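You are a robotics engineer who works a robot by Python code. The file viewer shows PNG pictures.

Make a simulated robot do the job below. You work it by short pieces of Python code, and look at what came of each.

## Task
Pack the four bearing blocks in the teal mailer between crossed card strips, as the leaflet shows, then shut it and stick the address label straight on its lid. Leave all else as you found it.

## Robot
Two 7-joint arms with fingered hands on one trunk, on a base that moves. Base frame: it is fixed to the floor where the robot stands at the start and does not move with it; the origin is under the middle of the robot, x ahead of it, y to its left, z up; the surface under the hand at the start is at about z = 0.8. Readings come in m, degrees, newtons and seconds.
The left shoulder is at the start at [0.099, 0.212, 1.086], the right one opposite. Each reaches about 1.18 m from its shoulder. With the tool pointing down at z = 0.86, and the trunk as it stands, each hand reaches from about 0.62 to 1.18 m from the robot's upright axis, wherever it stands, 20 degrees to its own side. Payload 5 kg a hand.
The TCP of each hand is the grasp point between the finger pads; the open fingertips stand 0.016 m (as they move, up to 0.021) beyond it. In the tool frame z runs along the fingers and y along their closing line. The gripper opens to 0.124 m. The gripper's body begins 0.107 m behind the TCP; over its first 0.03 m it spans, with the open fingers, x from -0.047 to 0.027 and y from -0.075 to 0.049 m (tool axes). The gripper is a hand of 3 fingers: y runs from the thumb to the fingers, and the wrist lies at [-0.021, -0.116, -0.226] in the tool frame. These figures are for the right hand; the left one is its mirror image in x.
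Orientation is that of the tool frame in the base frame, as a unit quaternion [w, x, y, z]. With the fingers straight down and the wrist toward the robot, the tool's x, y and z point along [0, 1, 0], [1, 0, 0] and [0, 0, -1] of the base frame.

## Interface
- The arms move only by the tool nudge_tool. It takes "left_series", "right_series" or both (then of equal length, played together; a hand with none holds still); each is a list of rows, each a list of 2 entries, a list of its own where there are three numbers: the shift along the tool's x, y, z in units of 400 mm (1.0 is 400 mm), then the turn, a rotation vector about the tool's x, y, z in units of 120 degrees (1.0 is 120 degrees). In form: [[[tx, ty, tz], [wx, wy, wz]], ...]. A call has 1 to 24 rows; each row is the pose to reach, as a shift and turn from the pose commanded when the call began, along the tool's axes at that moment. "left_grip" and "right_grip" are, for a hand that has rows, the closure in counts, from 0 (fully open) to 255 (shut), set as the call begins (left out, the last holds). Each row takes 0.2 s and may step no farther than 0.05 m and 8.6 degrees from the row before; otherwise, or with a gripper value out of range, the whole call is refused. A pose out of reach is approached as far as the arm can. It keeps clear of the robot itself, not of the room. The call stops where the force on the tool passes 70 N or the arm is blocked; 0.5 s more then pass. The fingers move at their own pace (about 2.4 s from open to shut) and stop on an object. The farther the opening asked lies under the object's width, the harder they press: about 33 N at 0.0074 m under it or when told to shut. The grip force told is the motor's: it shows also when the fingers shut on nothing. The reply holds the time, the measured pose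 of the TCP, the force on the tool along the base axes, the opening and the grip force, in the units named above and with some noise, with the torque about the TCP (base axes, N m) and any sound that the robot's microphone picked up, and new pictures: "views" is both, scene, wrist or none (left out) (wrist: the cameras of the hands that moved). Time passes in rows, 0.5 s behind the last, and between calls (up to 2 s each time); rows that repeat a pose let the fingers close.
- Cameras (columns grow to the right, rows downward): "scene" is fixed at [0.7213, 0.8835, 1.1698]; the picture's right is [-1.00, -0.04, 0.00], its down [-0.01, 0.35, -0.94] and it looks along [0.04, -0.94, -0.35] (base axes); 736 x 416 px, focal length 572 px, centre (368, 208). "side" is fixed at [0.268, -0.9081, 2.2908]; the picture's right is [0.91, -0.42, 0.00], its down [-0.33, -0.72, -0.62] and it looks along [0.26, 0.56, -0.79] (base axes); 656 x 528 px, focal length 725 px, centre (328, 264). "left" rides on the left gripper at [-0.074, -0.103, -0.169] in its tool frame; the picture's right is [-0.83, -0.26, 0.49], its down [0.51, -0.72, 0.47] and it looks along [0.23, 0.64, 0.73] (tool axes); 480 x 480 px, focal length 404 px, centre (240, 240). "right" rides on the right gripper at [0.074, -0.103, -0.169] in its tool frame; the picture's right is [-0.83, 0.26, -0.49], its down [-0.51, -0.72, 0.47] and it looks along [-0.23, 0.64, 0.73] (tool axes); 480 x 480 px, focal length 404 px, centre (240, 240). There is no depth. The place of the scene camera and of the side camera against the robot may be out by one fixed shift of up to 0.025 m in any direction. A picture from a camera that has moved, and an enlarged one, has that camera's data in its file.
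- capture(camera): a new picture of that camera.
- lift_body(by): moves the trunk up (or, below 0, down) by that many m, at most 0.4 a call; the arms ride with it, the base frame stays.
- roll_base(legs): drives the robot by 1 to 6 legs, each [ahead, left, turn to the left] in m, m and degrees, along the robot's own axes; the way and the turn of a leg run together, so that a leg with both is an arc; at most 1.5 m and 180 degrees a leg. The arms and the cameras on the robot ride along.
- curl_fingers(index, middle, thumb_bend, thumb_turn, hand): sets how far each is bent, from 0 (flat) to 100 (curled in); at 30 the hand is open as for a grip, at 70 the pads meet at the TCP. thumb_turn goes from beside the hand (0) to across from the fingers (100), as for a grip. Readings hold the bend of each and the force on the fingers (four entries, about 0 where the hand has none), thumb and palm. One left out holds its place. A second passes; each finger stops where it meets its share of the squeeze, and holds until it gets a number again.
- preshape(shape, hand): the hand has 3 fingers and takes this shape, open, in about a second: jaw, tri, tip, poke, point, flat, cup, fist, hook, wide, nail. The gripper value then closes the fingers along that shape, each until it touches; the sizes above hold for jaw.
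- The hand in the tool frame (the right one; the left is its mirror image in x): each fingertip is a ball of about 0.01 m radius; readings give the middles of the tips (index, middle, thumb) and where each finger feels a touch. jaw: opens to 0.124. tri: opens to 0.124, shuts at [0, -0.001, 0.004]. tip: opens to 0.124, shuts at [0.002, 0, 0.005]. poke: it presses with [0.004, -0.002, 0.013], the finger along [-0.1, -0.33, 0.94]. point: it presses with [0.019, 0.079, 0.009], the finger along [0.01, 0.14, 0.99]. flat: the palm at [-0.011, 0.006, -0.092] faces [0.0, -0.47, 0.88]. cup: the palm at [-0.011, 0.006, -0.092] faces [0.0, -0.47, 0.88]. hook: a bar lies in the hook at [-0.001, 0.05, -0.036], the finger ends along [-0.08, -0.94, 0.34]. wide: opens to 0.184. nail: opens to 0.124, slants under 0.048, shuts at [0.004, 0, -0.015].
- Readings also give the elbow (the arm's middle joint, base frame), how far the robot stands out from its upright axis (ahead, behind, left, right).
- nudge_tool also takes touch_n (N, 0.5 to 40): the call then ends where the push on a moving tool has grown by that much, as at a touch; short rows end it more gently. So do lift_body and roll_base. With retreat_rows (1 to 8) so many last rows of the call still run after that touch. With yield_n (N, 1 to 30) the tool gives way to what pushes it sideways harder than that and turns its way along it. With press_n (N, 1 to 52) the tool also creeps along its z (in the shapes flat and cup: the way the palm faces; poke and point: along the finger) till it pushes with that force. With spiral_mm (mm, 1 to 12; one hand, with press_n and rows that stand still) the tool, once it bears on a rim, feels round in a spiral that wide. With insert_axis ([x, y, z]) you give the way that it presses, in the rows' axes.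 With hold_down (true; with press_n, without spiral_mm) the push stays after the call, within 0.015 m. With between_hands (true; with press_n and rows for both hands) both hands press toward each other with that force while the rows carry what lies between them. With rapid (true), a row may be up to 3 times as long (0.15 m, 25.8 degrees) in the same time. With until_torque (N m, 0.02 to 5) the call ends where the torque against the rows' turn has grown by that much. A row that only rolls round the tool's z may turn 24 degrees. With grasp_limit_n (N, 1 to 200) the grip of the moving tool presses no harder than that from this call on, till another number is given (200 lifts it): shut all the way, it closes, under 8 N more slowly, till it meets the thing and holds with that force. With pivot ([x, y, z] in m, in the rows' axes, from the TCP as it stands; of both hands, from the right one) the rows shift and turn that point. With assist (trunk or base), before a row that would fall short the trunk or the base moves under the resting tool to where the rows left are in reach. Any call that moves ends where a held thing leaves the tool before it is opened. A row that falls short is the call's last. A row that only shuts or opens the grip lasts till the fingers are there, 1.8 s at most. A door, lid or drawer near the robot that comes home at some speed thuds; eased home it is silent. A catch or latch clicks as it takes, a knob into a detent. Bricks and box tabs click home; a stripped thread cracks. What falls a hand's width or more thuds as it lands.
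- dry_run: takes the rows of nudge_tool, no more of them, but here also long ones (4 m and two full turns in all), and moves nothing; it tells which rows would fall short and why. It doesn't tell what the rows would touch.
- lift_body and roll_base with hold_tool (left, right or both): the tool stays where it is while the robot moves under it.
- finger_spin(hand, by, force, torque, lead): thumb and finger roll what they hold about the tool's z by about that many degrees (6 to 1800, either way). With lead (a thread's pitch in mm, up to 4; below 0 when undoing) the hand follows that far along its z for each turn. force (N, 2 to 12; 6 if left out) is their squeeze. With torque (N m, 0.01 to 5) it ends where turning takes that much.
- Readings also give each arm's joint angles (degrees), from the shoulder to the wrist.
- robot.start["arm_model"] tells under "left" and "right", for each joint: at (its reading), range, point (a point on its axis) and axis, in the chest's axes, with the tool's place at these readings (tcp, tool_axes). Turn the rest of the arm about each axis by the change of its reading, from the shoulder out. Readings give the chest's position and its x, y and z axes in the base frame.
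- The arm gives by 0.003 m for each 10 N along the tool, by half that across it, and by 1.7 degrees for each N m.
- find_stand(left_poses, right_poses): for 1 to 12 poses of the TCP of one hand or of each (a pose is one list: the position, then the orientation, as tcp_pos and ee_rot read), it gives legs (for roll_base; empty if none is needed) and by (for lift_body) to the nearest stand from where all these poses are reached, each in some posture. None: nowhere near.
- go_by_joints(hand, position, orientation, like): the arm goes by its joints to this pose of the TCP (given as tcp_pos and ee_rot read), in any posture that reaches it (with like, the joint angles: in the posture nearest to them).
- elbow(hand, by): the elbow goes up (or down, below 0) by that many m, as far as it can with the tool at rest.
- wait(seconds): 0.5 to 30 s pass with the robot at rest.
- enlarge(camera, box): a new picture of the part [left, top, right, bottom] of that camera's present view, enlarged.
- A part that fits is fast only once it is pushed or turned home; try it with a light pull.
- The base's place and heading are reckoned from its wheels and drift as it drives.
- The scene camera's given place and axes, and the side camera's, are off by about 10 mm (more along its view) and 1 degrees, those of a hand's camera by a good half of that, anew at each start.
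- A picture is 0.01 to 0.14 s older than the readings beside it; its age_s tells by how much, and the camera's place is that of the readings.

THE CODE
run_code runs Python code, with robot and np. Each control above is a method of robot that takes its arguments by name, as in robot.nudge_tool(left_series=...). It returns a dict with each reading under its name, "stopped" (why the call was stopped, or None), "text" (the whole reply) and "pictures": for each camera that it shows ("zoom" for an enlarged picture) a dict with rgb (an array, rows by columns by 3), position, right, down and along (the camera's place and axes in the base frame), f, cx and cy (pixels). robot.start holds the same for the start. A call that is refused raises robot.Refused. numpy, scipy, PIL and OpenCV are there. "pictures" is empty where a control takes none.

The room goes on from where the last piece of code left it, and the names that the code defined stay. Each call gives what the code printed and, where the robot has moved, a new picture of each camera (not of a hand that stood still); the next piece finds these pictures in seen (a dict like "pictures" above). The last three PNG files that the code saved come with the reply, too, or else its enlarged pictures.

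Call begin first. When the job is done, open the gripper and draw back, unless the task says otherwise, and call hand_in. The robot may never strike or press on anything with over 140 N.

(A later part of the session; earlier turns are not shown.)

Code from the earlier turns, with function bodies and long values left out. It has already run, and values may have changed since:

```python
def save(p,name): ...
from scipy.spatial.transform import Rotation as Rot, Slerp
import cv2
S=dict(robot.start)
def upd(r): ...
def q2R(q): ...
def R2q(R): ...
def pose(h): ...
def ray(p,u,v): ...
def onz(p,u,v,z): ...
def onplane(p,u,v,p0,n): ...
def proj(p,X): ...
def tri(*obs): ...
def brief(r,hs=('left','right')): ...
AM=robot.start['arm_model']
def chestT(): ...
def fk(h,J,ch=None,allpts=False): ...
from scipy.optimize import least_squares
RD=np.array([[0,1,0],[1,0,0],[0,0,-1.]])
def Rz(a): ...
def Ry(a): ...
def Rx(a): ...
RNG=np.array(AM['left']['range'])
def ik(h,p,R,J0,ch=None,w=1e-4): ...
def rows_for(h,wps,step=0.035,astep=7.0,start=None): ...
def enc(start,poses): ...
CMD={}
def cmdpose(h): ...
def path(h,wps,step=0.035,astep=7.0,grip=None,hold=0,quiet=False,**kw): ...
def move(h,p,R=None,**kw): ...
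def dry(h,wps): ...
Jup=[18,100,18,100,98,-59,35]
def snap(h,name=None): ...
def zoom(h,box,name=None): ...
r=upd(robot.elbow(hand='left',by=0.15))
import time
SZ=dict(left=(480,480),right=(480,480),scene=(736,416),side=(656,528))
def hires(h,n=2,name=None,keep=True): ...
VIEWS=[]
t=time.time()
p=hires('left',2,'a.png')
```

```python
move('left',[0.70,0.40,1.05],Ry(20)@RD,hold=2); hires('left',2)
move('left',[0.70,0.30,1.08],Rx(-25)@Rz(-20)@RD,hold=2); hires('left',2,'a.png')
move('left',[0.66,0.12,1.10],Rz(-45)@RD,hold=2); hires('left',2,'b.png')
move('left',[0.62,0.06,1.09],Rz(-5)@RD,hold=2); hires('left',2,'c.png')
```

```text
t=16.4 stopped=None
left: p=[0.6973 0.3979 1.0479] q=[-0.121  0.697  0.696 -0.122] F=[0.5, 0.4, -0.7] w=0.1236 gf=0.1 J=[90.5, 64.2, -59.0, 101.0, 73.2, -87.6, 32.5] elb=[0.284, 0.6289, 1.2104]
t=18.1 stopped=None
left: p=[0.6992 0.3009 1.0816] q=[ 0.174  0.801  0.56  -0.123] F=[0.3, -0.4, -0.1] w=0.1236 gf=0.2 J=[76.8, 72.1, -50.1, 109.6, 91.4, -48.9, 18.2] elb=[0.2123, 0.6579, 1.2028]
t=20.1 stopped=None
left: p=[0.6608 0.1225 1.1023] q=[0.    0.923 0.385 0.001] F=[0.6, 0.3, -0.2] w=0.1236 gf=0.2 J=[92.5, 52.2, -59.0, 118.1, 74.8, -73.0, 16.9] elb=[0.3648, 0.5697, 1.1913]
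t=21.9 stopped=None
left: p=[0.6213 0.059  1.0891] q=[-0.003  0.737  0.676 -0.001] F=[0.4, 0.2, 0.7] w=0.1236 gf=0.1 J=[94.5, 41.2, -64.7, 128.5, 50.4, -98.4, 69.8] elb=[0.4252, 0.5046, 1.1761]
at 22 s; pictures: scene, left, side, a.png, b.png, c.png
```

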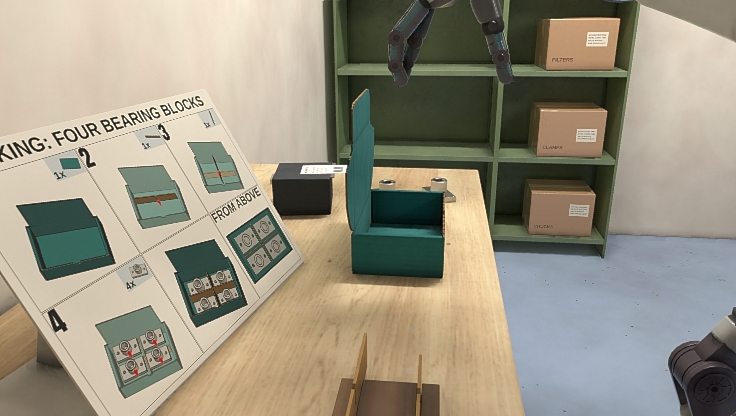

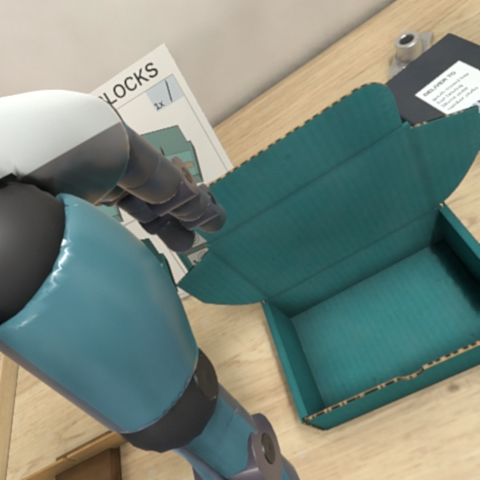

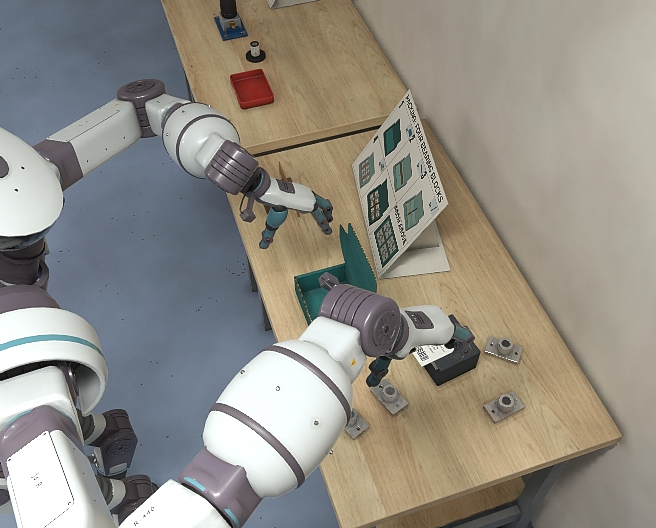

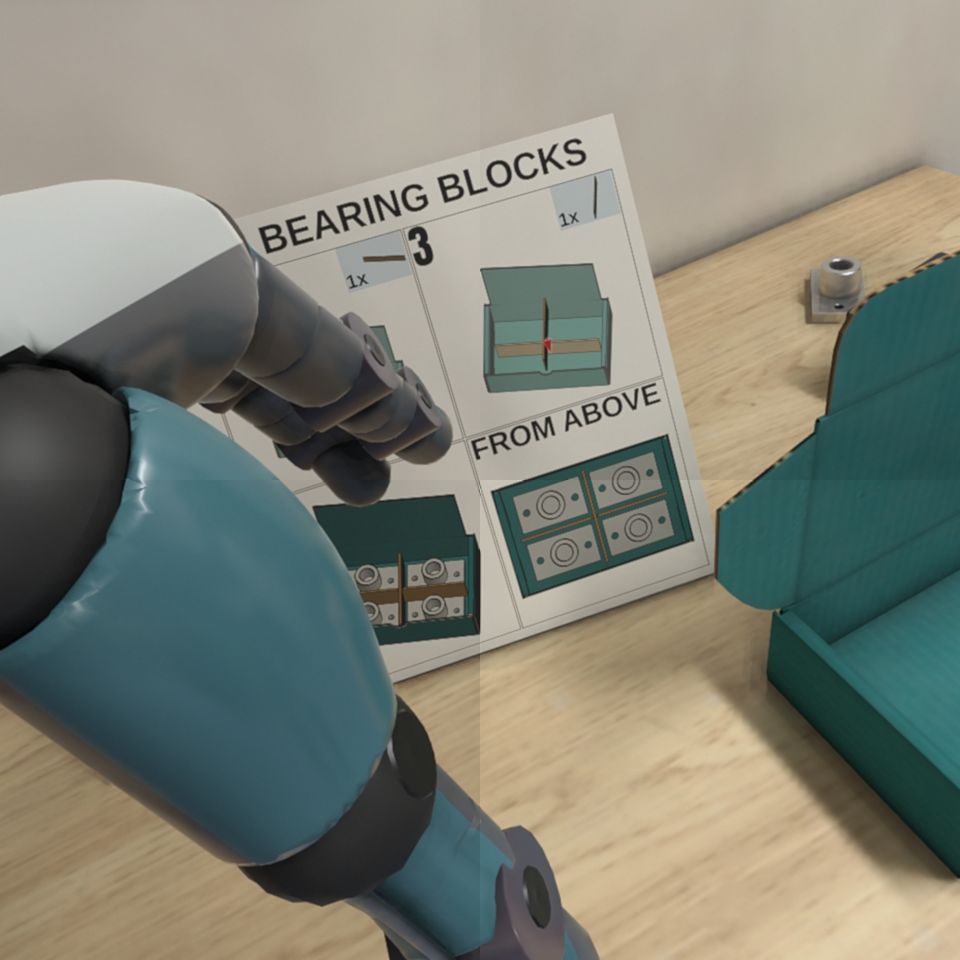

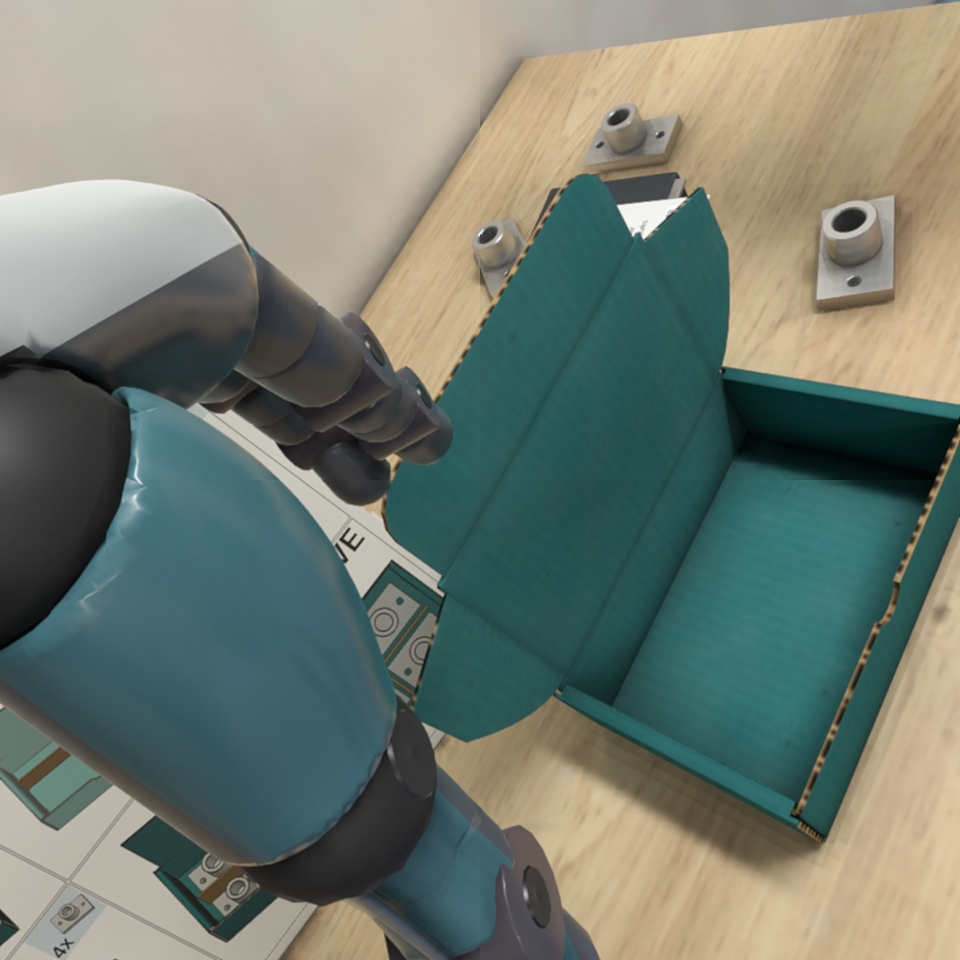

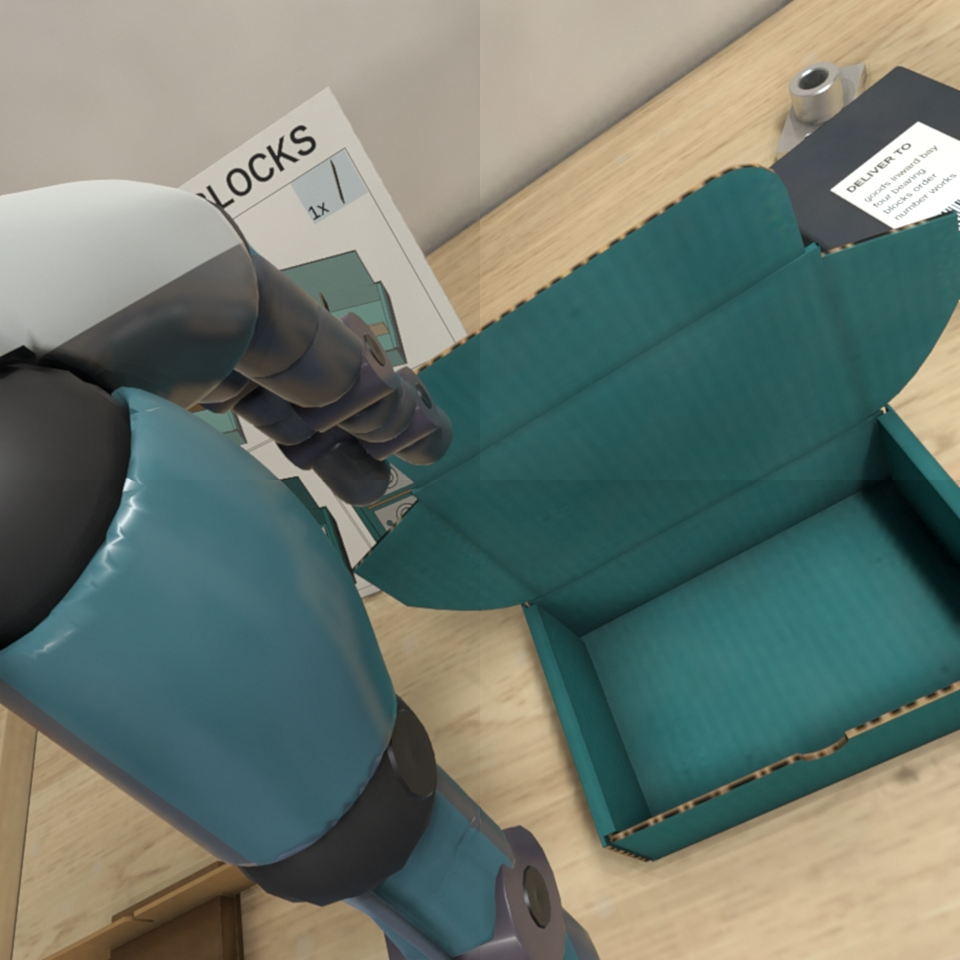

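```python
move('left',[0.70,0.45,1.10],RD)
move('right',[0.62,-0.12,1.10],Rz(15)@RD,hold=2); hires('right',2,'a.png')
move('right',[0.70,-0.15,1.10],Rz(60)@RD,hold=2); hires('right',2,'b.png')
move('right',[0.68,-0.36,1.02],Rz(0)@RD,hold=2); hires('right',2,'c.png')
```

```text
t=24.9 stopped=None
left: p=[0.7038 0.448  1.0979] q=[-0.001  0.708  0.706  0.   ] F=[0.1, 0.1, 0.3] w=0.1236 gf=0.0 J=[86.8, 75.7, -55.1, 109.6, 67.7, -69.7, 33.3] elb=[0.199, 0.6642, 1.2439]
t=28.0 stopped=None
right: p=[ 0.62   -0.1199  1.099 ] q=[-0.001  0.612  0.791  0.   ] F=[0.5, 0.6, 0.1] w=0.1238 gf=0.0 J=[-21.7, 136.6, 42.5, 129.8, 66.0, -46.0, 79.5] elb=[0.3366, -0.5262, 1.5206]
t=30.3 stopped=None
right: p=[ 0.6994 -0.1495  1.1002] q=[0.    0.261 0.965 0.   ] F=[-0.5, 0.6, 0.3] w=0.1238 gf=0.1 J=[-34.8, 130.3, 52.8, 107.5, 117.2, -37.7, -17.4] elb=[0.3513, -0.5582, 1.4415]
t=32.7 stopped=None
right: p=[ 0.6799 -0.3594  1.0194] q=[ 0.001  0.708  0.706 -0.001] F=[0.5, 0.9, 0.1] w=0.1239 gf=0.1 J=[-21.8, 117.2, 28.9, 118.6, 60.8, -42.6, 66.7] elb=[0.2477, -0.6265, 1.4321]
at 33 s; pictures: scene, right, left, side, a.png, b.png, c.png
```

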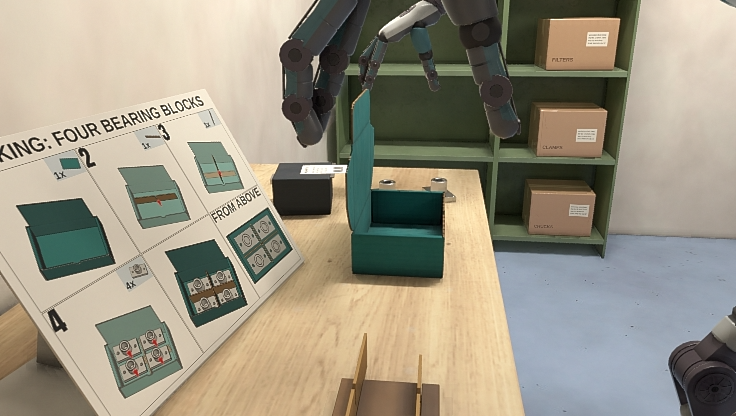

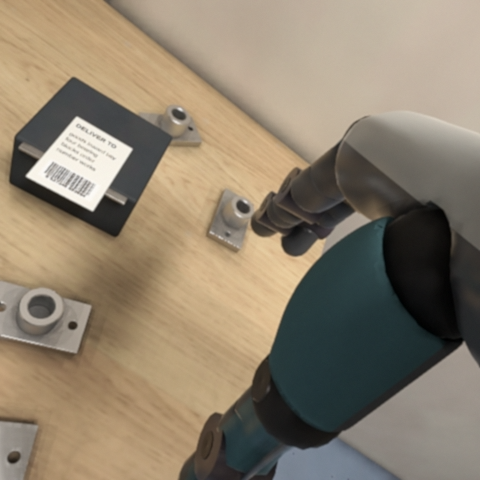

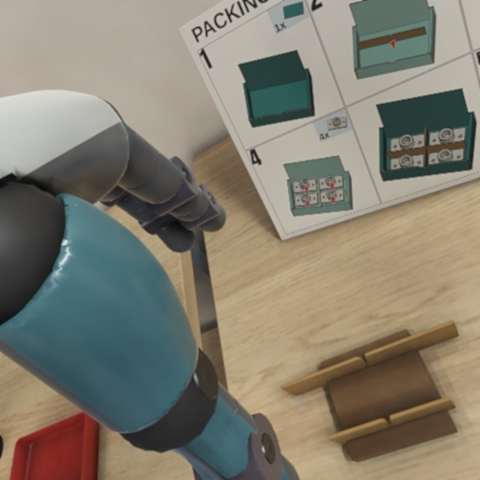

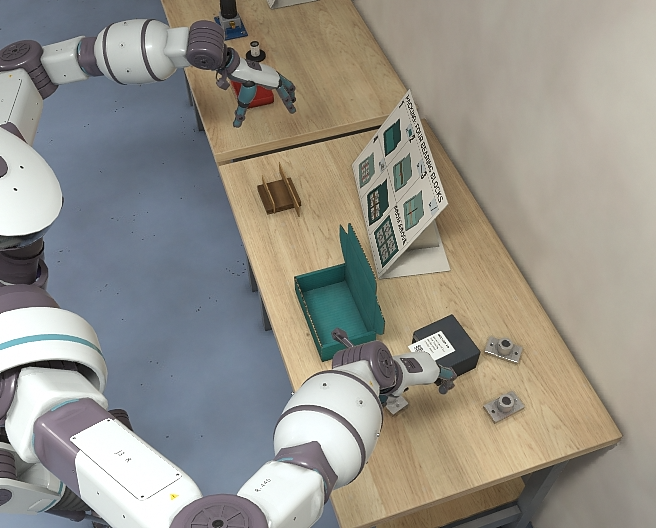

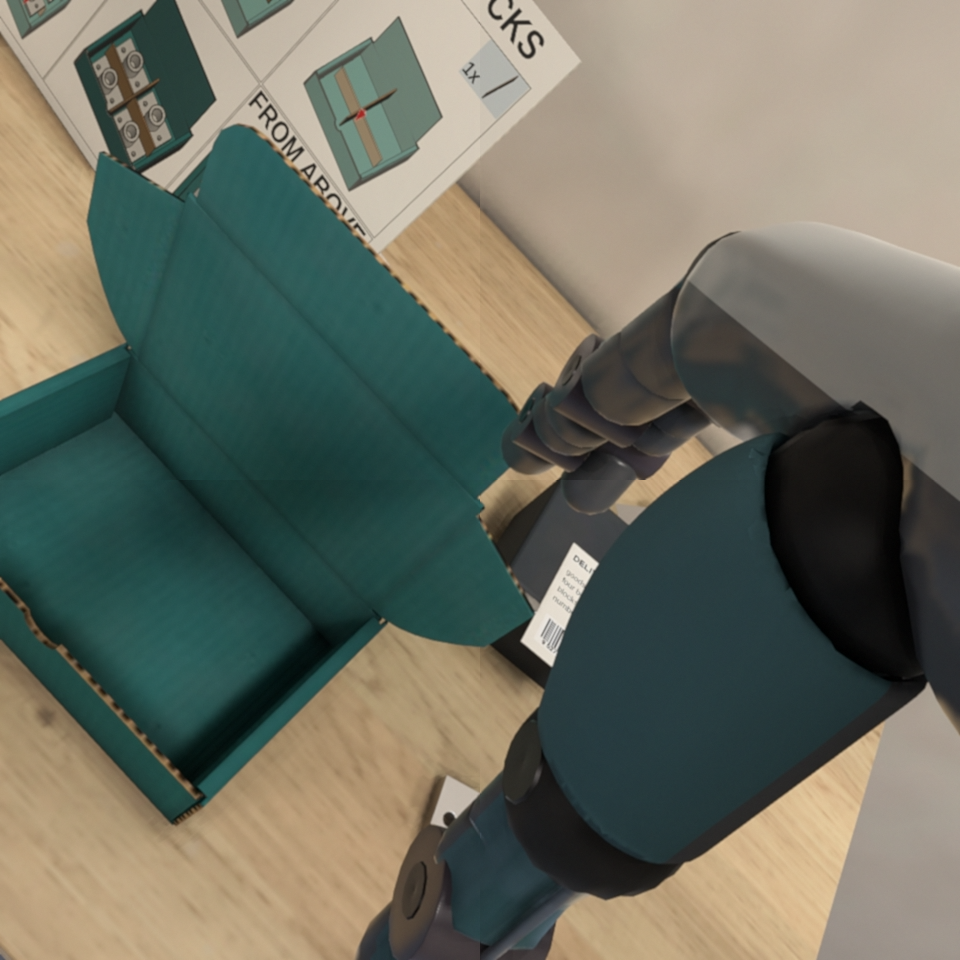

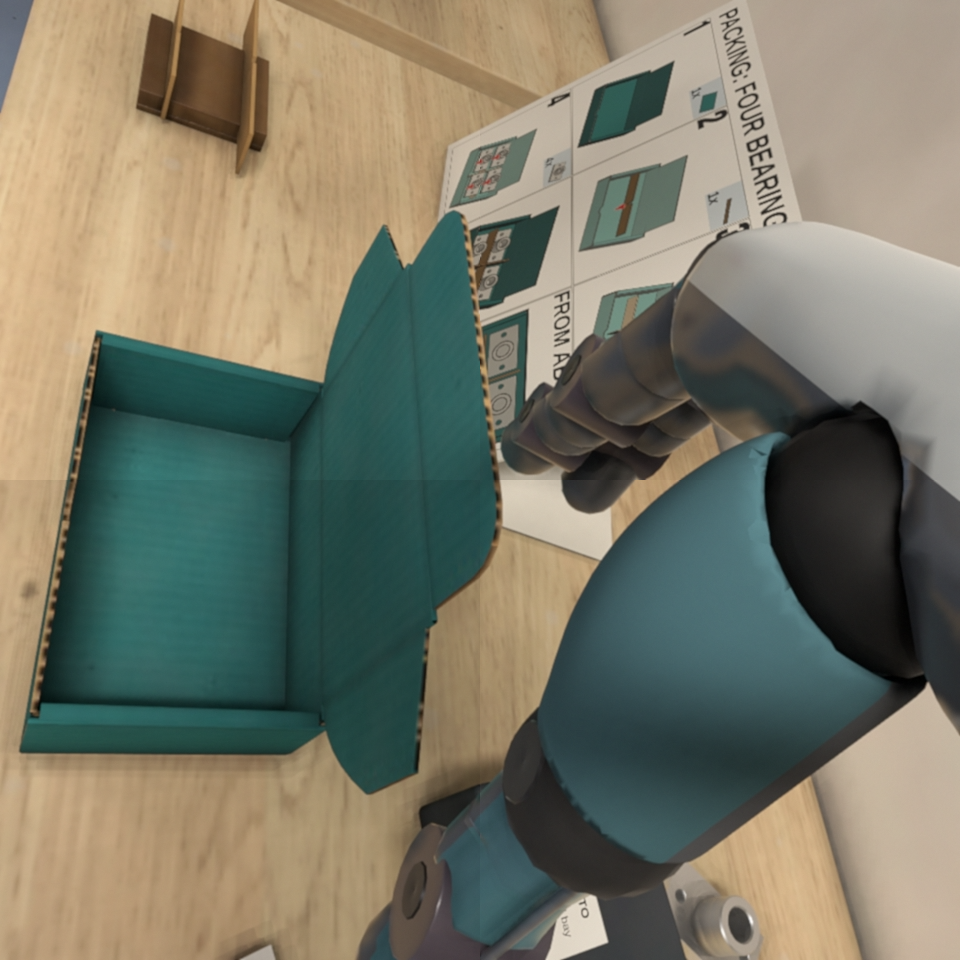

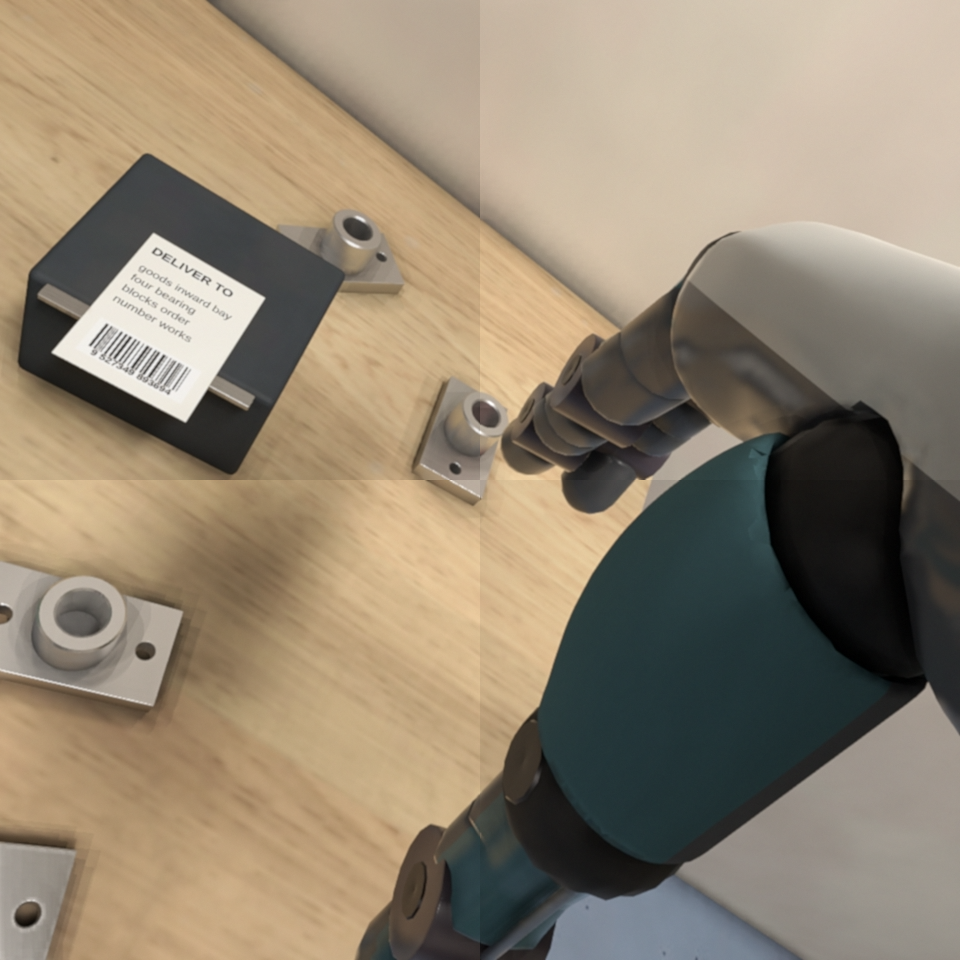

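```python
move('right',[0.62,-0.38,1.00],Rz(30)@RD,hold=2); hires('right',2,'a.png')
move('right',[0.88,-0.42,1.00],Rz(25)@RD,hold=2); hires('right',2,'b.png')
move('right',[0.80,-0.32,1.05],Ry(15)@Rz(70)@RD,hold=2); hires('right',2,'c.png')
move('right',[0.66,-0.48,1.12],Rz(30)@RD,hold=2); hires('right',2)
hires('scene',2); hires('side',2)
print(len(VIEWS))
```

```text
t=34.4 stopped=None
right: p=[ 0.6199 -0.3787  0.9988] q=[-0.001  0.499  0.867  0.   ] F=[0.0, 0.2, 0.4] w=0.1239 gf=0.0 J=[-12.9, 106.8, 19.4, 118.5, 87.8, -31.5, 9.8] elb=[0.1764, -0.667, 1.3863]
t=36.9 stopped=None
right: p=[ 0.8799 -0.4212  0.9986] q=[0.001 0.539 0.842 0.   ] F=[0.2, -0.3, -0.1] w=0.1239 gf=0.1 J=[-46.5, 129.8, 46.6, 74.2, 122.8, -32.1, -17.8] elb=[0.3734, -0.5649, 1.3753]
t=38.9 stopped=None
right: p=[ 0.7988 -0.3219  1.0496] q=[-0.127  0.174  0.976 -0.021] F=[-1.0, -1.3, 0.7] w=0.1239 gf=0.1 J=[-53.7, 134.4, 63.3, 66.2, 140.7, -71.2, -57.8] elb=[0.413, -0.531, 1.3505]
t=41.1 stopped=None
right: p=[ 0.6604 -0.4806  1.1189] q=[ 0.001  0.5    0.866 -0.001] F=[-1.1, 0.3, -0.4] w=0.1239 gf=0.1 J=[-24.3, 98.3, 50.1, 104.8, 102.4, -54.5, -10.9] elb=[0.1439, -0.6799, 1.3275]
16
at 41 s; pictures: scene, right, side, a.png, b.png, c.png
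```

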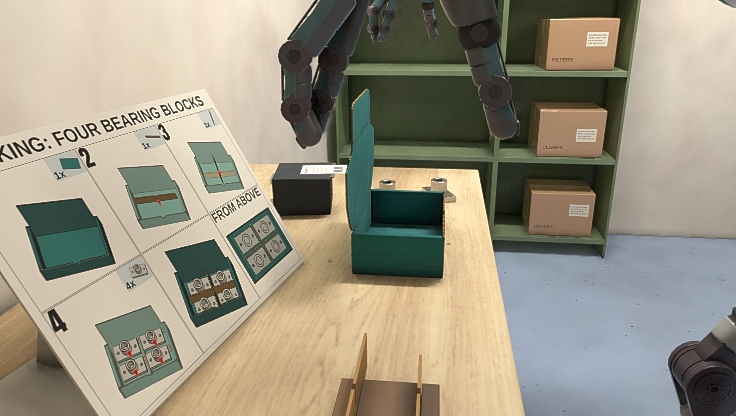

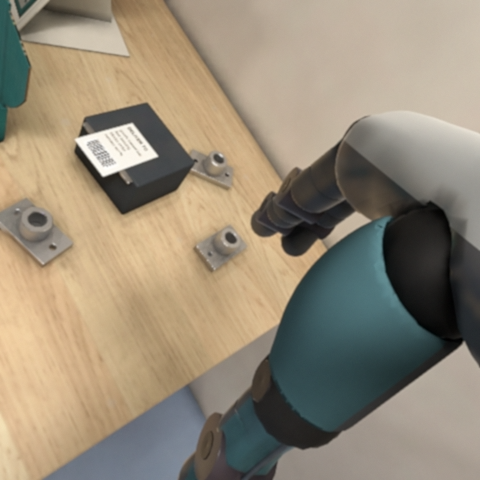

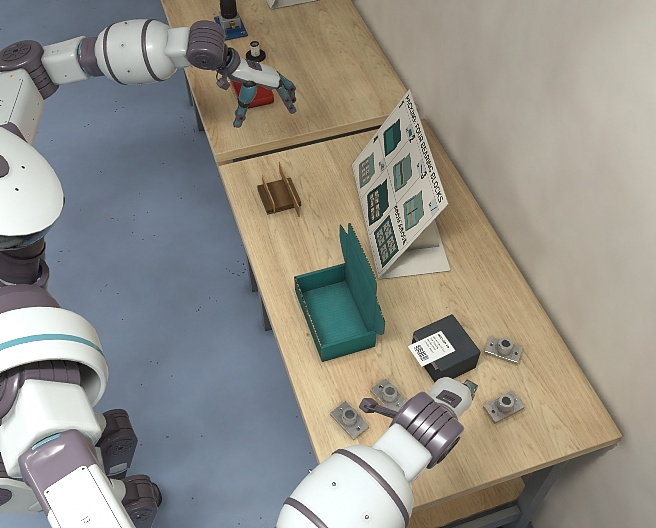

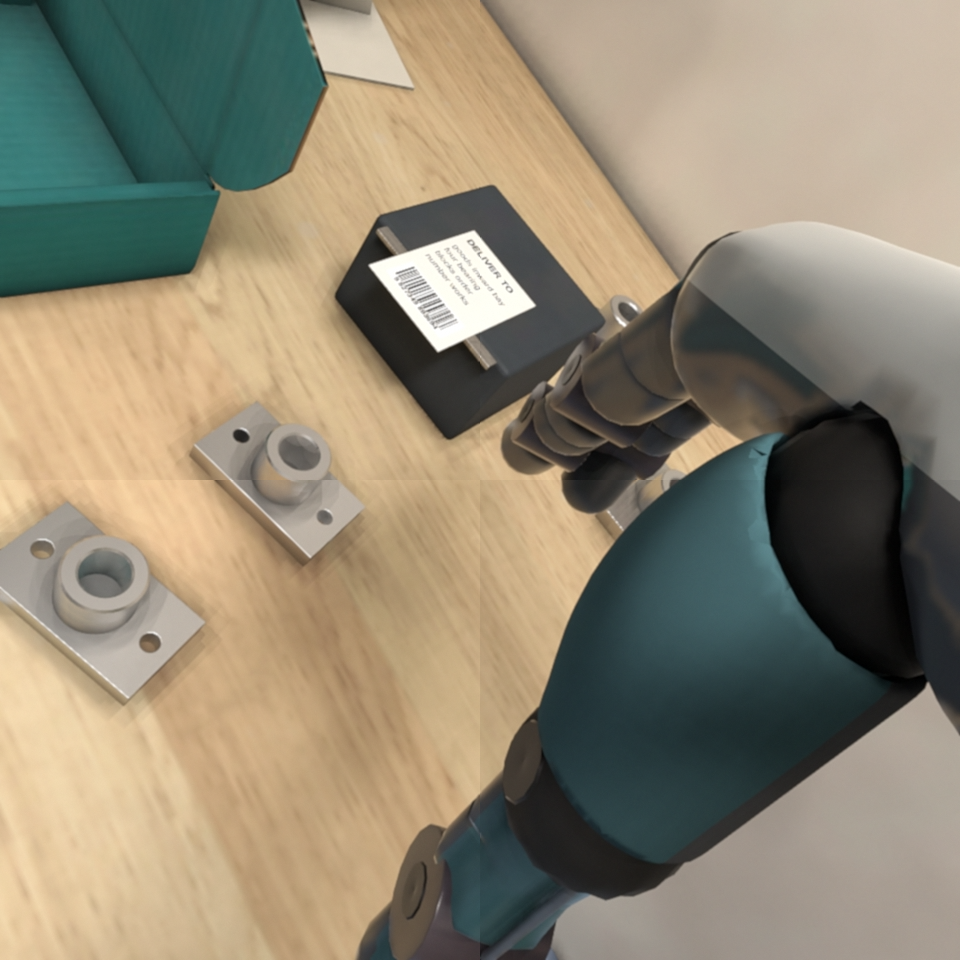

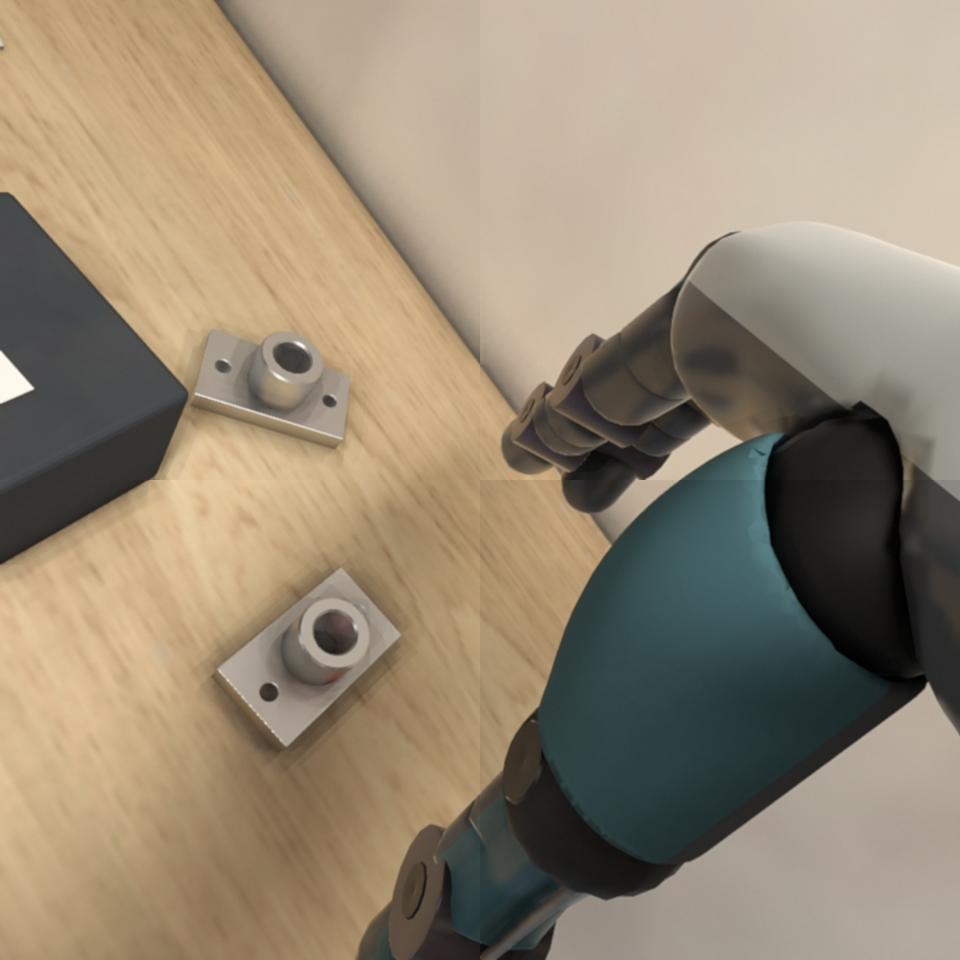

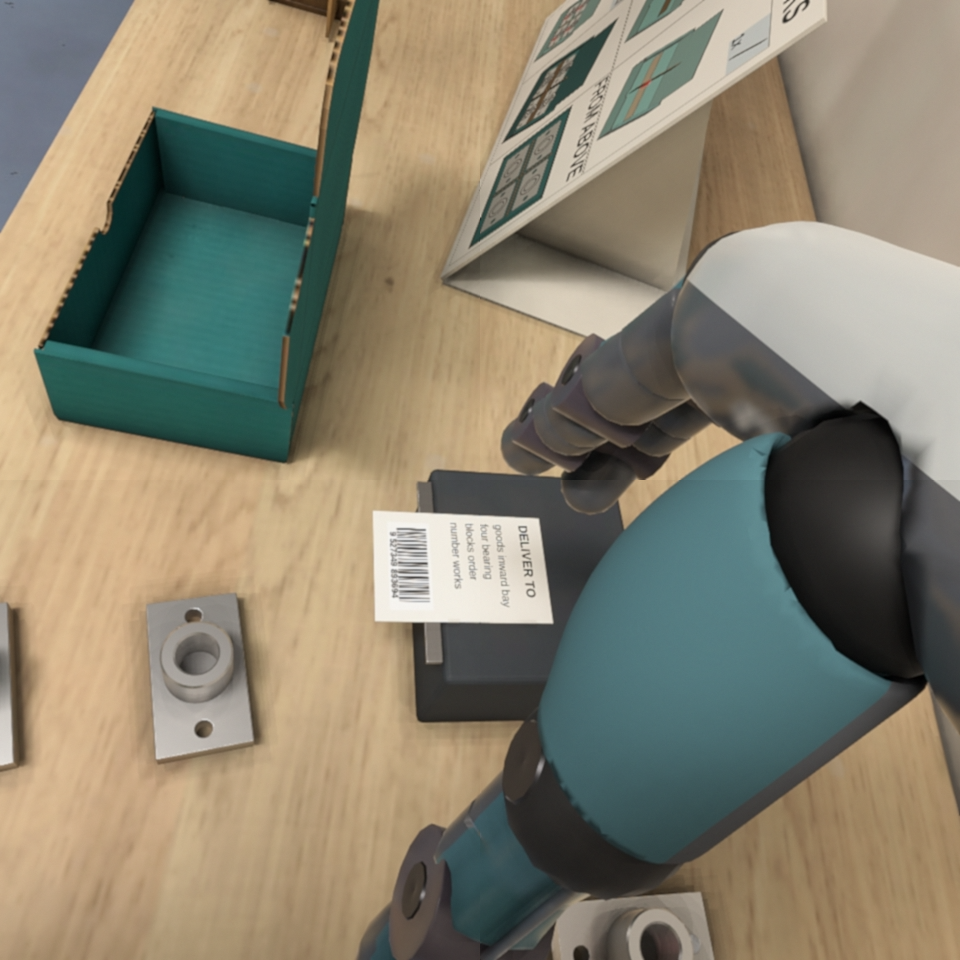

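```python
import pickle
def handmask(p):
    H,W=p['rgb'].shape[:2]; m=np.full((H,W),255,np.uint8)
    if p['cam'] in('left','right'):
        poly=np.array([[0,160],[200,170],[300,260],[380,310],[470,400],[470,480],[400,520],[370,560],[410,690],[450,760],[560,840],[620,960],[350,960],[230,900],[0,680]])
        if p['cam']=='right':
            poly=np.array([[960,240],[800,205],[700,235],[660,290],[570,320],[485,420],[495,485],[560,520],[560,600],[520,700],[400,820],[340,960],[570,960],[720,880],[960,700]])
        cv2.fillPoly(m,[poly.astype(np.int32)],0)
    m[H//2-3:H//2+3]=0; m[:,W//2-3:W//2+3]=0
    return m
sift=cv2.SIFT_create(nfeatures=6000,contrastThreshold=0.015)
FE=[]
for p in VIEWS:
    g=cv2.cvtColor(p['rgb'],cv2.COLOR_RGB2GRAY); k,d=sift.detectAndCompute(g,handmask(p)); 
    d=np.sqrt(d/d.sum(1,keepdims=True))
    FE.append((np.array([x.pt for x in k])+0.5,d.astype(np.float32)))
def rays(p,uv):
    d=np.array(p['along'])+np.outer((uv[:,0]-p['cx'])/p['f'],p['right'])+np.outer((uv[:,1]-p['cy'])/p['f'],p['down'])
    return d/np.linalg.norm(d,axis=1,keepdims=True)
def tri2(p,q,a,b):
    d1,d2=rays(p,a),rays(q,b); o1,o2=np.array(p['position']),np.array(q['position']); w=o1-o2
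    B=(d1*d2).sum(1);D=d1@w;E=d2@w;den=1-B*B+1e-12; s=(B*E-D)/den; t=(E-B*D)/den
    X1=o1+d1*s[:,None];X2=o2+d2*t[:,None]; return (X1+X2)/2,np.linalg.norm(X1-X2,axis=1),s,t
bf=cv2.BFMatcher(); M=[]
for i in range(16):
    row=[]
    for j in range(16):
        if j<=i: row.append(0); continue
        mm=[m for m,n in bf.knnMatch(FE[i][1],FE[j][1],k=2) if m.distance<0.75*n.distance]
        if len(mm)<3: row.append(0); continue
        a=FE[i][0][[m.queryIdx for m in mm]]; b=FE[j][0][[m.trainIdx for m in mm]]
        X,e,s,t=tri2(VIEWS[i],VIEWS[j],a,b)
        ok=(e<(0.02 if j<14 else 0.05))&(s>0.1)&(t>0.1)&(X[:,2]>0.73)&(X[:,2]<1.15)&(X[:,0]>0.5)&(X[:,0]<1.25)
        row.append(int(ok.sum()))
        if ok.sum()>=6: M.append((i,j,a[ok],b[ok],X[ok]))
    print(row)
X=np.vstack([m[4] for m in M]); print(np.histogram(X[:,2],bins=np.arange(0.73,0.85,0.005)))
```

```text
[0, 150, 239, 233, 32, 33, 5, 15, 10, 0, 0, 0, 1, 0, 102, 5]
[0, 0, 118, 154, 5, 9, 3, 0, 17, 0, 0, 0, 1, 0, 87, 13]
[0, 0, 0, 221, 69, 48, 3, 21, 11, 0, 0, 0, 4, 0, 96, 11]
[0, 0, 0, 0, 64, 46, 3, 25, 38, 0, 0, 0, 8, 0, 107, 23]
[0, 0, 0, 0, 0, 67, 66, 125, 32, 2, 2, 3, 3, 2, 48, 11]
[0, 0, 0, 0, 0, 0, 90, 48, 7, 15, 4, 3, 12, 3, 17, 4]
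[0, 0, 0, 0, 0, 0, 0, 79, 25, 28, 15, 10, 6, 16, 4, 5]
[0, 0, 0, 0, 0, 0, 0, 0, 52, 4, 17, 3, 26, 11, 25, 25]
[0, 0, 0, 0, 0, 0, 0, 0, 0, 5, 22, 4, 66, 14, 109, 83]
[0, 0, 0, 0, 0, 0, 0, 0, 0, 0, 103, 21, 44, 89, 0, 19]
[0, 0, 0, 0, 0, 0, 0, 0, 0, 0, 0, 17, 37, 155, 0, 37]
[0, 0, 0, 0, 0, 0, 0, 0, 0, 0, 0, 0, 2, 42, 0, 34]
[0, 0, 0, 0, 0, 0, 0, 0, 0, 0, 0, 0, 0, 54, 30, 47]
[0, 0, 0, 0, 0, 0, 0, 0, 0, 0, 0, 0, 0, 0, 0, 83]
[0, 0, 0, 0, 0, 0, 0, 0, 0, 0, 0, 0, 0, 0, 0, 34]
[0, 0, 0, 0, 0, 0, 0, 0, 0, 0, 0, 0, 0, 0, 0, 0]
(array([  2,   5,   6,   8,  10,  14,  20,  26,  32,  58,  66,  99,  78, 202, 405, 258,  73,  86,  67, 101, 116, 115,  91]), array([0.73 , 0.735, 0.74 , 0.745, 0.75 , 0.755, 0.76 , 0.765, 0.77 , 0.775, 0.78 , 0.785, 0.79 , 0.795, 0.8  , 0.805, 0.81 , 0.815, 0.82 , 0.825,
       0.83 , 0.835, 0.84 , 0.845]))
at 41 s; pictures: none, as the robot has not moved
```

```python
CAMS=['left','right','scene','side']
def corr(p,d):
    Rc=np.array([p['right'],p['down'],p['along']]).T
    q=dict(p); q['position']=np.array(p['position'])+Rc@d[:3]; Rn=Rc@Rot.from_rotvec(d[3:]).as_matrix()
    q['right'],q['down'],q['along']=Rn.T; return q
def build(x):
    out=[]
    for i,p in enumerate(VIEWS[:16]):
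        c=CAMS.index(p['cam']); d=x[6*c:6*c+6].copy()
        if i<14: d=d+x[24+6*i:30+6*i]
        out.append(corr(p,d))
    return out
def res_pairs(V,MM):
    out=[]
    for i,j,a,b,_ in MM:
        d1,d2=rays(V[i],a),rays(V[j],b); n=np.cross(d1,d2); nn=np.linalg.norm(n,axis=1)
        w=np.array(V[i]['position'])-np.array(V[j]['position'])
        e=(n@w)/nn; X,_,s,t=tri2(V[i],V[j],a,b)
        out.append(e/np.sqrt((s/V[i]['f'])**2+(t/V[j]['f'])**2))
    return out
pri=np.r_[[.006]*3,[.01]*3,[.006]*3,[.01]*3,[.03]*3,[.02]*3,[.03]*3,[.02]*3,([.0003]*3+[.001]*3)*14]
def fun(x,MM,sc):
    r=np.concatenate(res_pairs(build(x),MM))/sc
    r=np.sign(r)*np.sqrt(np.log1p(r*r))
    return np.r_[r*sc/0.7,x/pri]
x=np.zeros(24+84)
for sc_ in (10,3,1):
    s=least_squares(fun,x,args=(M,sc_),x_scale=pri,max_nfev=12); x=s.x
    r=np.concatenate(res_pairs(build(x),M)); print(sc_,np.median(abs(r)),(abs(r)<1.5).mean())
    print(x[:24].reshape(4,6))
print(x[24:].reshape(14,6))
cov=np.linalg.inv(s.jac.T@s.jac); print(np.sqrt(np.diag(cov))[:24].reshape(4,6))
V=build(x)
XX=[]
for (i,j,a,b,_),r in zip(M,res_pairs(V,M)):
    if j<14:
        X,e,s_,t_=tri2(V[i],V[j],a,b); XX.append(X[abs(r)<1])
XX=np.vstack(XX); T=XX[(XX[:,2]<0.81)&(XX[:,2]>0.75)]; print(np.histogram(T[:,2],bins=np.arange(0.77,0.81,0.002)))
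```

```text
10 0.45086369344615407 0.8008970844754548
[[ 0.0053  0.0033  0.0075  0.0006 -0.0081 -0.0045]
 [-0.0001  0.0006 -0.0009  0.0017  0.0009 -0.0084]
 [-0.0141 -0.0207  0.0027  0.0132  0.0287 -0.0291]
 [-0.0028 -0.0086 -0.0212 -0.0025 -0.007  -0.0064]]
3 0.2208192794372861 0.8355345128332918
[[ 0.0056  0.0048  0.0102  0.0065 -0.0084  0.0067]
 [-0.0007  0.0007  0.0014 -0.0028 -0.0042  0.0015]
 [-0.0046 -0.0195  0.0058  0.0074  0.019   0.0001]
 [-0.0044 -0.0074 -0.0175 -0.0017 -0.0061  0.0033]]
1 0.18945850586327553 0.835285322701221
[[ 0.0047  0.0048  0.0108  0.0069 -0.0063  0.0067]
 [-0.0001 -0.0004  0.0017 -0.0045 -0.005   0.0018]
 [-0.0029 -0.0144  0.0059  0.0124  0.0176  0.0087]
 [-0.006  -0.0103 -0.0168 -0.0031 -0.005   0.0036]]
[[ 0.0003  0.0001  0.0002 -0.      0.0006  0.0005]
 [-0.0007 -0.0001 -0.0001  0.0009 -0.0027 -0.0006]
 [ 0.0001  0.      0.0008 -0.0007 -0.0007 -0.0002]
 [-0.0004  0.0001 -0.0007  0.0002 -0.0004  0.0004]
 [-0.      0.0001  0.0001 -0.0011  0.0009  0.    ]
 [ 0.0004  0.0001 -0.0005  0.0009  0.001   0.0007]
 [ 0.0002 -0.0002  0.0002  0.      0.0011 -0.0008]
 [-0.0001  0.0001  0.0004 -0.0012  0.0008  0.0008]
 [ 0.0002  0.0003 -0.0004 -0.0004 -0.0001  0.0003]
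 [ 0.0003  0.0001  0.0002 -0.0003  0.0009  0.0006]
 [-0.0007 -0.0001 -0.0006  0.002  -0.0012 -0.0003]
 [-0.0001  0.0001 -0.0001  0.0002 -0.0008 -0.0003]
 [ 0.0002  0.0002 -0.0001 -0.0009 -0.0001 -0.0013]
 [ 0.0001 -0.0009  0.0007  0.0006  0.0005  0.0003]]
[[0.0005 0.0005 0.0007 0.0008 0.0008 0.0007]
 [0.0006 0.0007 0.0007 0.0008 0.0009 0.0008]
 [0.001  0.0012 0.0008 0.0013 0.0013 0.0013]
 [0.0024 0.0021 0.0015 0.0011 0.0013 0.0009]]
(array([  0,   2,   0,   0,   0,   0,   0,   0,   0,   0,   0,   5,  25, 190, 489,  62,  19,   1,   3,   2]), array([0.77 , 0.772, 0.774, 0.776, 0.778, 0.78 , 0.782, 0.784, 0.786, 0.788, 0.79 , 0.792, 0.794, 0.796, 0.798, 0.8  , 0.802, 0.804, 0.806, 0.808,
       0.81 ]))
at 41 s; pictures: none, as the robot has not moved
```

```python
M2=[]
for (i,j,a,b,X),r in zip(M,res_pairs(V,M)):
    ok=abs(r)<1.5
    if ok.sum()>=4: M2.append((i,j,a[ok],b[ok],X[ok]))
pri=np.r_[[.006]*3,[.01]*3,[.006]*3,[.01]*3,[.03]*3,[.02]*3,[.03]*3,[.02]*3,([.0005]*3+[.001]*3)*14]
def fun2(x):
    r=np.concatenate(res_pairs(build(x),M2))
    return np.r_[r/(1+(r/0.6)**2)**0.25/0.35,x/pri]
s=least_squares(fun2,x,x_scale=pri,max_nfev=25); x=s.x; print(s.status,s.nfev)
print(x[:24].reshape(4,6)); print(x[24:].reshape(14,6))
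V=build(x); CAL={c:x[6*k:6*k+6] for k,c in enumerate(CAMS)}
XX=[]
for (i,j,a,b,_) in M2:
    if j<14 and np.linalg.norm(V[i]['position']-V[j]['position'])>0.08:
        XX.append(tri2(V[i],V[j],a,b)[0])
XX=np.vstack(XX); T=XX[abs(XX[:,2]-0.799)<0.004]
A=np.c_[np.ones(len(T)),T[:,0]-0.75,T[:,1]]; co=np.linalg.lstsq(A,T[:,2],rcond=None)[0]; print('table',co,np.std(A@co-T[:,2]))
def T_(n,*o):
    X,e=tri(*[(V[i],u,v) for i,u,v in o]); print(n,X,e); return X
L1=T_('long top +y',(0,464,681),(1,420,620),(2,534,706))
L2=T_('long top -y',(0,927,478),(1,883,729),(2,803,325))
L3=T_('long bot -y',(0,939,534),(1,900,766),(2,825,384))
L4=T_('long bot +y',(0,513,711),(2,582,737))
L5=T_('long slot bot',(0,691,611),(2,692,532))
S1=T_('short top +y',(0,577,804),(2,720,724))
S2=T_('short top -y',(0,916,679),(2,906,444))
S3=T_('short bot -y',(0,931,719),(2,923,503))
S5=T_('short slot bot',(0,751,761),(2,829,602))
B1=T_('box FL top outer',(5,795,820),(6,607,845),(8,97,331),(12,154,108))
B2=T_('box FR top outer',(7,203,802),(8,30,718),(12,38,350))
B3=T_('box BL top outer',(5,556,692),(6,524,606),(7,130,346),(8,324,383))
B4=T_('box BR top outer',(5,722,368),(6,887,408),(7,384,622),(8,324,722),(10,220,192))
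B5=T_('box floor BL',(5,614,705),(6,582,636),(7,115,415),(8,289,439))
B6=T_('box floor BR',(5,745,440),(6,890,477),(7,332,648))
B7=T_('lid top L',(5,440,585),(7,188,197),(8,409,266),(4,818,421))
B8=T_('lid top R',(5,640,236),(6,817,245),(7,480,500),(8,436,610))
B9=T_('wing L tip',(4,719,510),(6,356,570),(7,102,153),(8,386,226))
B10=T_('wing L tip2',(4,718,577),(6,410,607),(7,88,222),(5,467,741))
B11=T_('wing R tip',(5,702,188),(7,532,615),(8,417,772),(10,325,86))
B12=T_('wing R tip2',(5,727,245),(7,488,645),(8,367,794),(10,292,170))
B13=T_('FR bottom',(8,21,751),(12,57,419),(7,175,824))
B14=T_('BR bottom',(8,290,753),(12,288,461),(10,192,272))
```

```text
2 8
[[ 0.0043  0.0045  0.0105  0.0075 -0.0059  0.0069]
 [ 0.0001 -0.0011  0.0013 -0.005  -0.0047  0.0019]
 [-0.0027 -0.0142  0.006   0.0134  0.0174  0.0108]
 [-0.0062 -0.0111 -0.0162 -0.0033 -0.0048  0.0038]]
[[ 0.0003  0.0002  0.0004  0.0006  0.0005  0.0003]
 [-0.0011 -0.0001  0.      0.0011 -0.0016 -0.0001]
 [ 0.      0.0001  0.001  -0.0005 -0.0009 -0.0004]
 [-0.0005  0.0002 -0.0009 -0.0002 -0.0003  0.0004]
 [ 0.      0.0002  0.0002 -0.0009  0.001   0.0002]
 [ 0.0004  0.     -0.0007  0.0005  0.0007  0.0006]
 [ 0.0009 -0.0006  0.     -0.0005  0.0005 -0.0009]
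 [-0.0001  0.0003  0.0005 -0.001   0.0012  0.0007]
 [ 0.0006  0.0006 -0.0005 -0.0002 -0.0006  0.0005]
 [ 0.0004  0.0003  0.0004 -0.0001  0.0006  0.0011]
 [-0.001  -0.0004 -0.0012  0.0015 -0.0001 -0.0005]
 [-0.0002  0.0002 -0.0003  0.0004 -0.0007 -0.0006]
 [ 0.0002  0.0003 -0.0001 -0.0007 -0.0005 -0.001 ]
 [ 0.0001 -0.0014  0.0013  0.0002  0.     -0.0002]]
table [ 0.7997 -0.0005  0.0003] 0.0009785781022261855
long top +y [0.7567 0.5211 0.848 ] [0.0005, 0.0001, 0.0004]
long top -y [0.7389 0.3387 0.8478] [0.0002, 0.0006, 0.0004]
long bot -y [0.7374 0.339  0.8067] [0.0001, 0.0, 0.0001]
long bot +y [0.7557 0.5216 0.806 ] [0.0001, 0.0001]
long slot bot [0.7454 0.4303 0.8302] [0.0, 0.0]
short top +y [0.6938 0.4934 0.8475] [0.0001, 0.0001]
short top -y [0.6827 0.3785 0.8475] [0.0001, 0.0001]
short bot -y [0.6817 0.3785 0.8038] [0.0004, 0.0004]
short slot bot [0.6872 0.436  0.8293] [0.0002, 0.0002]
box FL top outer [0.6306 0.1125 0.8657] [0.0007, 0.0009, 0.0007, 0.0004]
box FR top outer [ 0.6072 -0.102   0.8642] [0.0005, 0.0007, 0.0003]
box BL top outer [0.7628 0.0971 0.8673] [0.0003, 0.0011, 0.0014, 0.0007]
box BR top outer [ 0.7403 -0.1166  0.8648] [0.0008, 0.0005, 0.0005, 0.0019, 0.0018]
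box floor BL [0.7553 0.087  0.8134] [0.0006, 0.0008, 0.0012, 0.001]
box floor BR [ 0.7423 -0.1087  0.795 ] [0.0005, 0.0014, 0.0009]
lid top L [0.7621 0.0867 0.9936] [0.0007, 0.0012, 0.0002, 0.0006]
lid top R [ 0.7387 -0.1031  0.9976] [0.0017, 0.0018, 0.0011, 0.0016]
wing L tip [0.7681 0.1398 0.9684] [0.0006, 0.0007, 0.0005, 0.0003]
wing L tip2 [0.7667 0.1397 0.9223] [0.0013, 0.0012, 0.0002, 0.0001]
wing R tip [ 0.7351 -0.1591  0.968 ] [0.0006, 0.0007, 0.0011, 0.0001]
wing R tip2 [ 0.7343 -0.1599  0.9237] [0.0004, 0.0007, 0.0012, 0.0009]
FR bottom [ 0.607  -0.1028  0.802 ] [0.0004, 0.0008, 0.0006]
BR bottom [ 0.7416 -0.1171  0.8019] [0.0006, 0.0006, 0.0007]
at 41 s; pictures: none, as the robot has not moved
```

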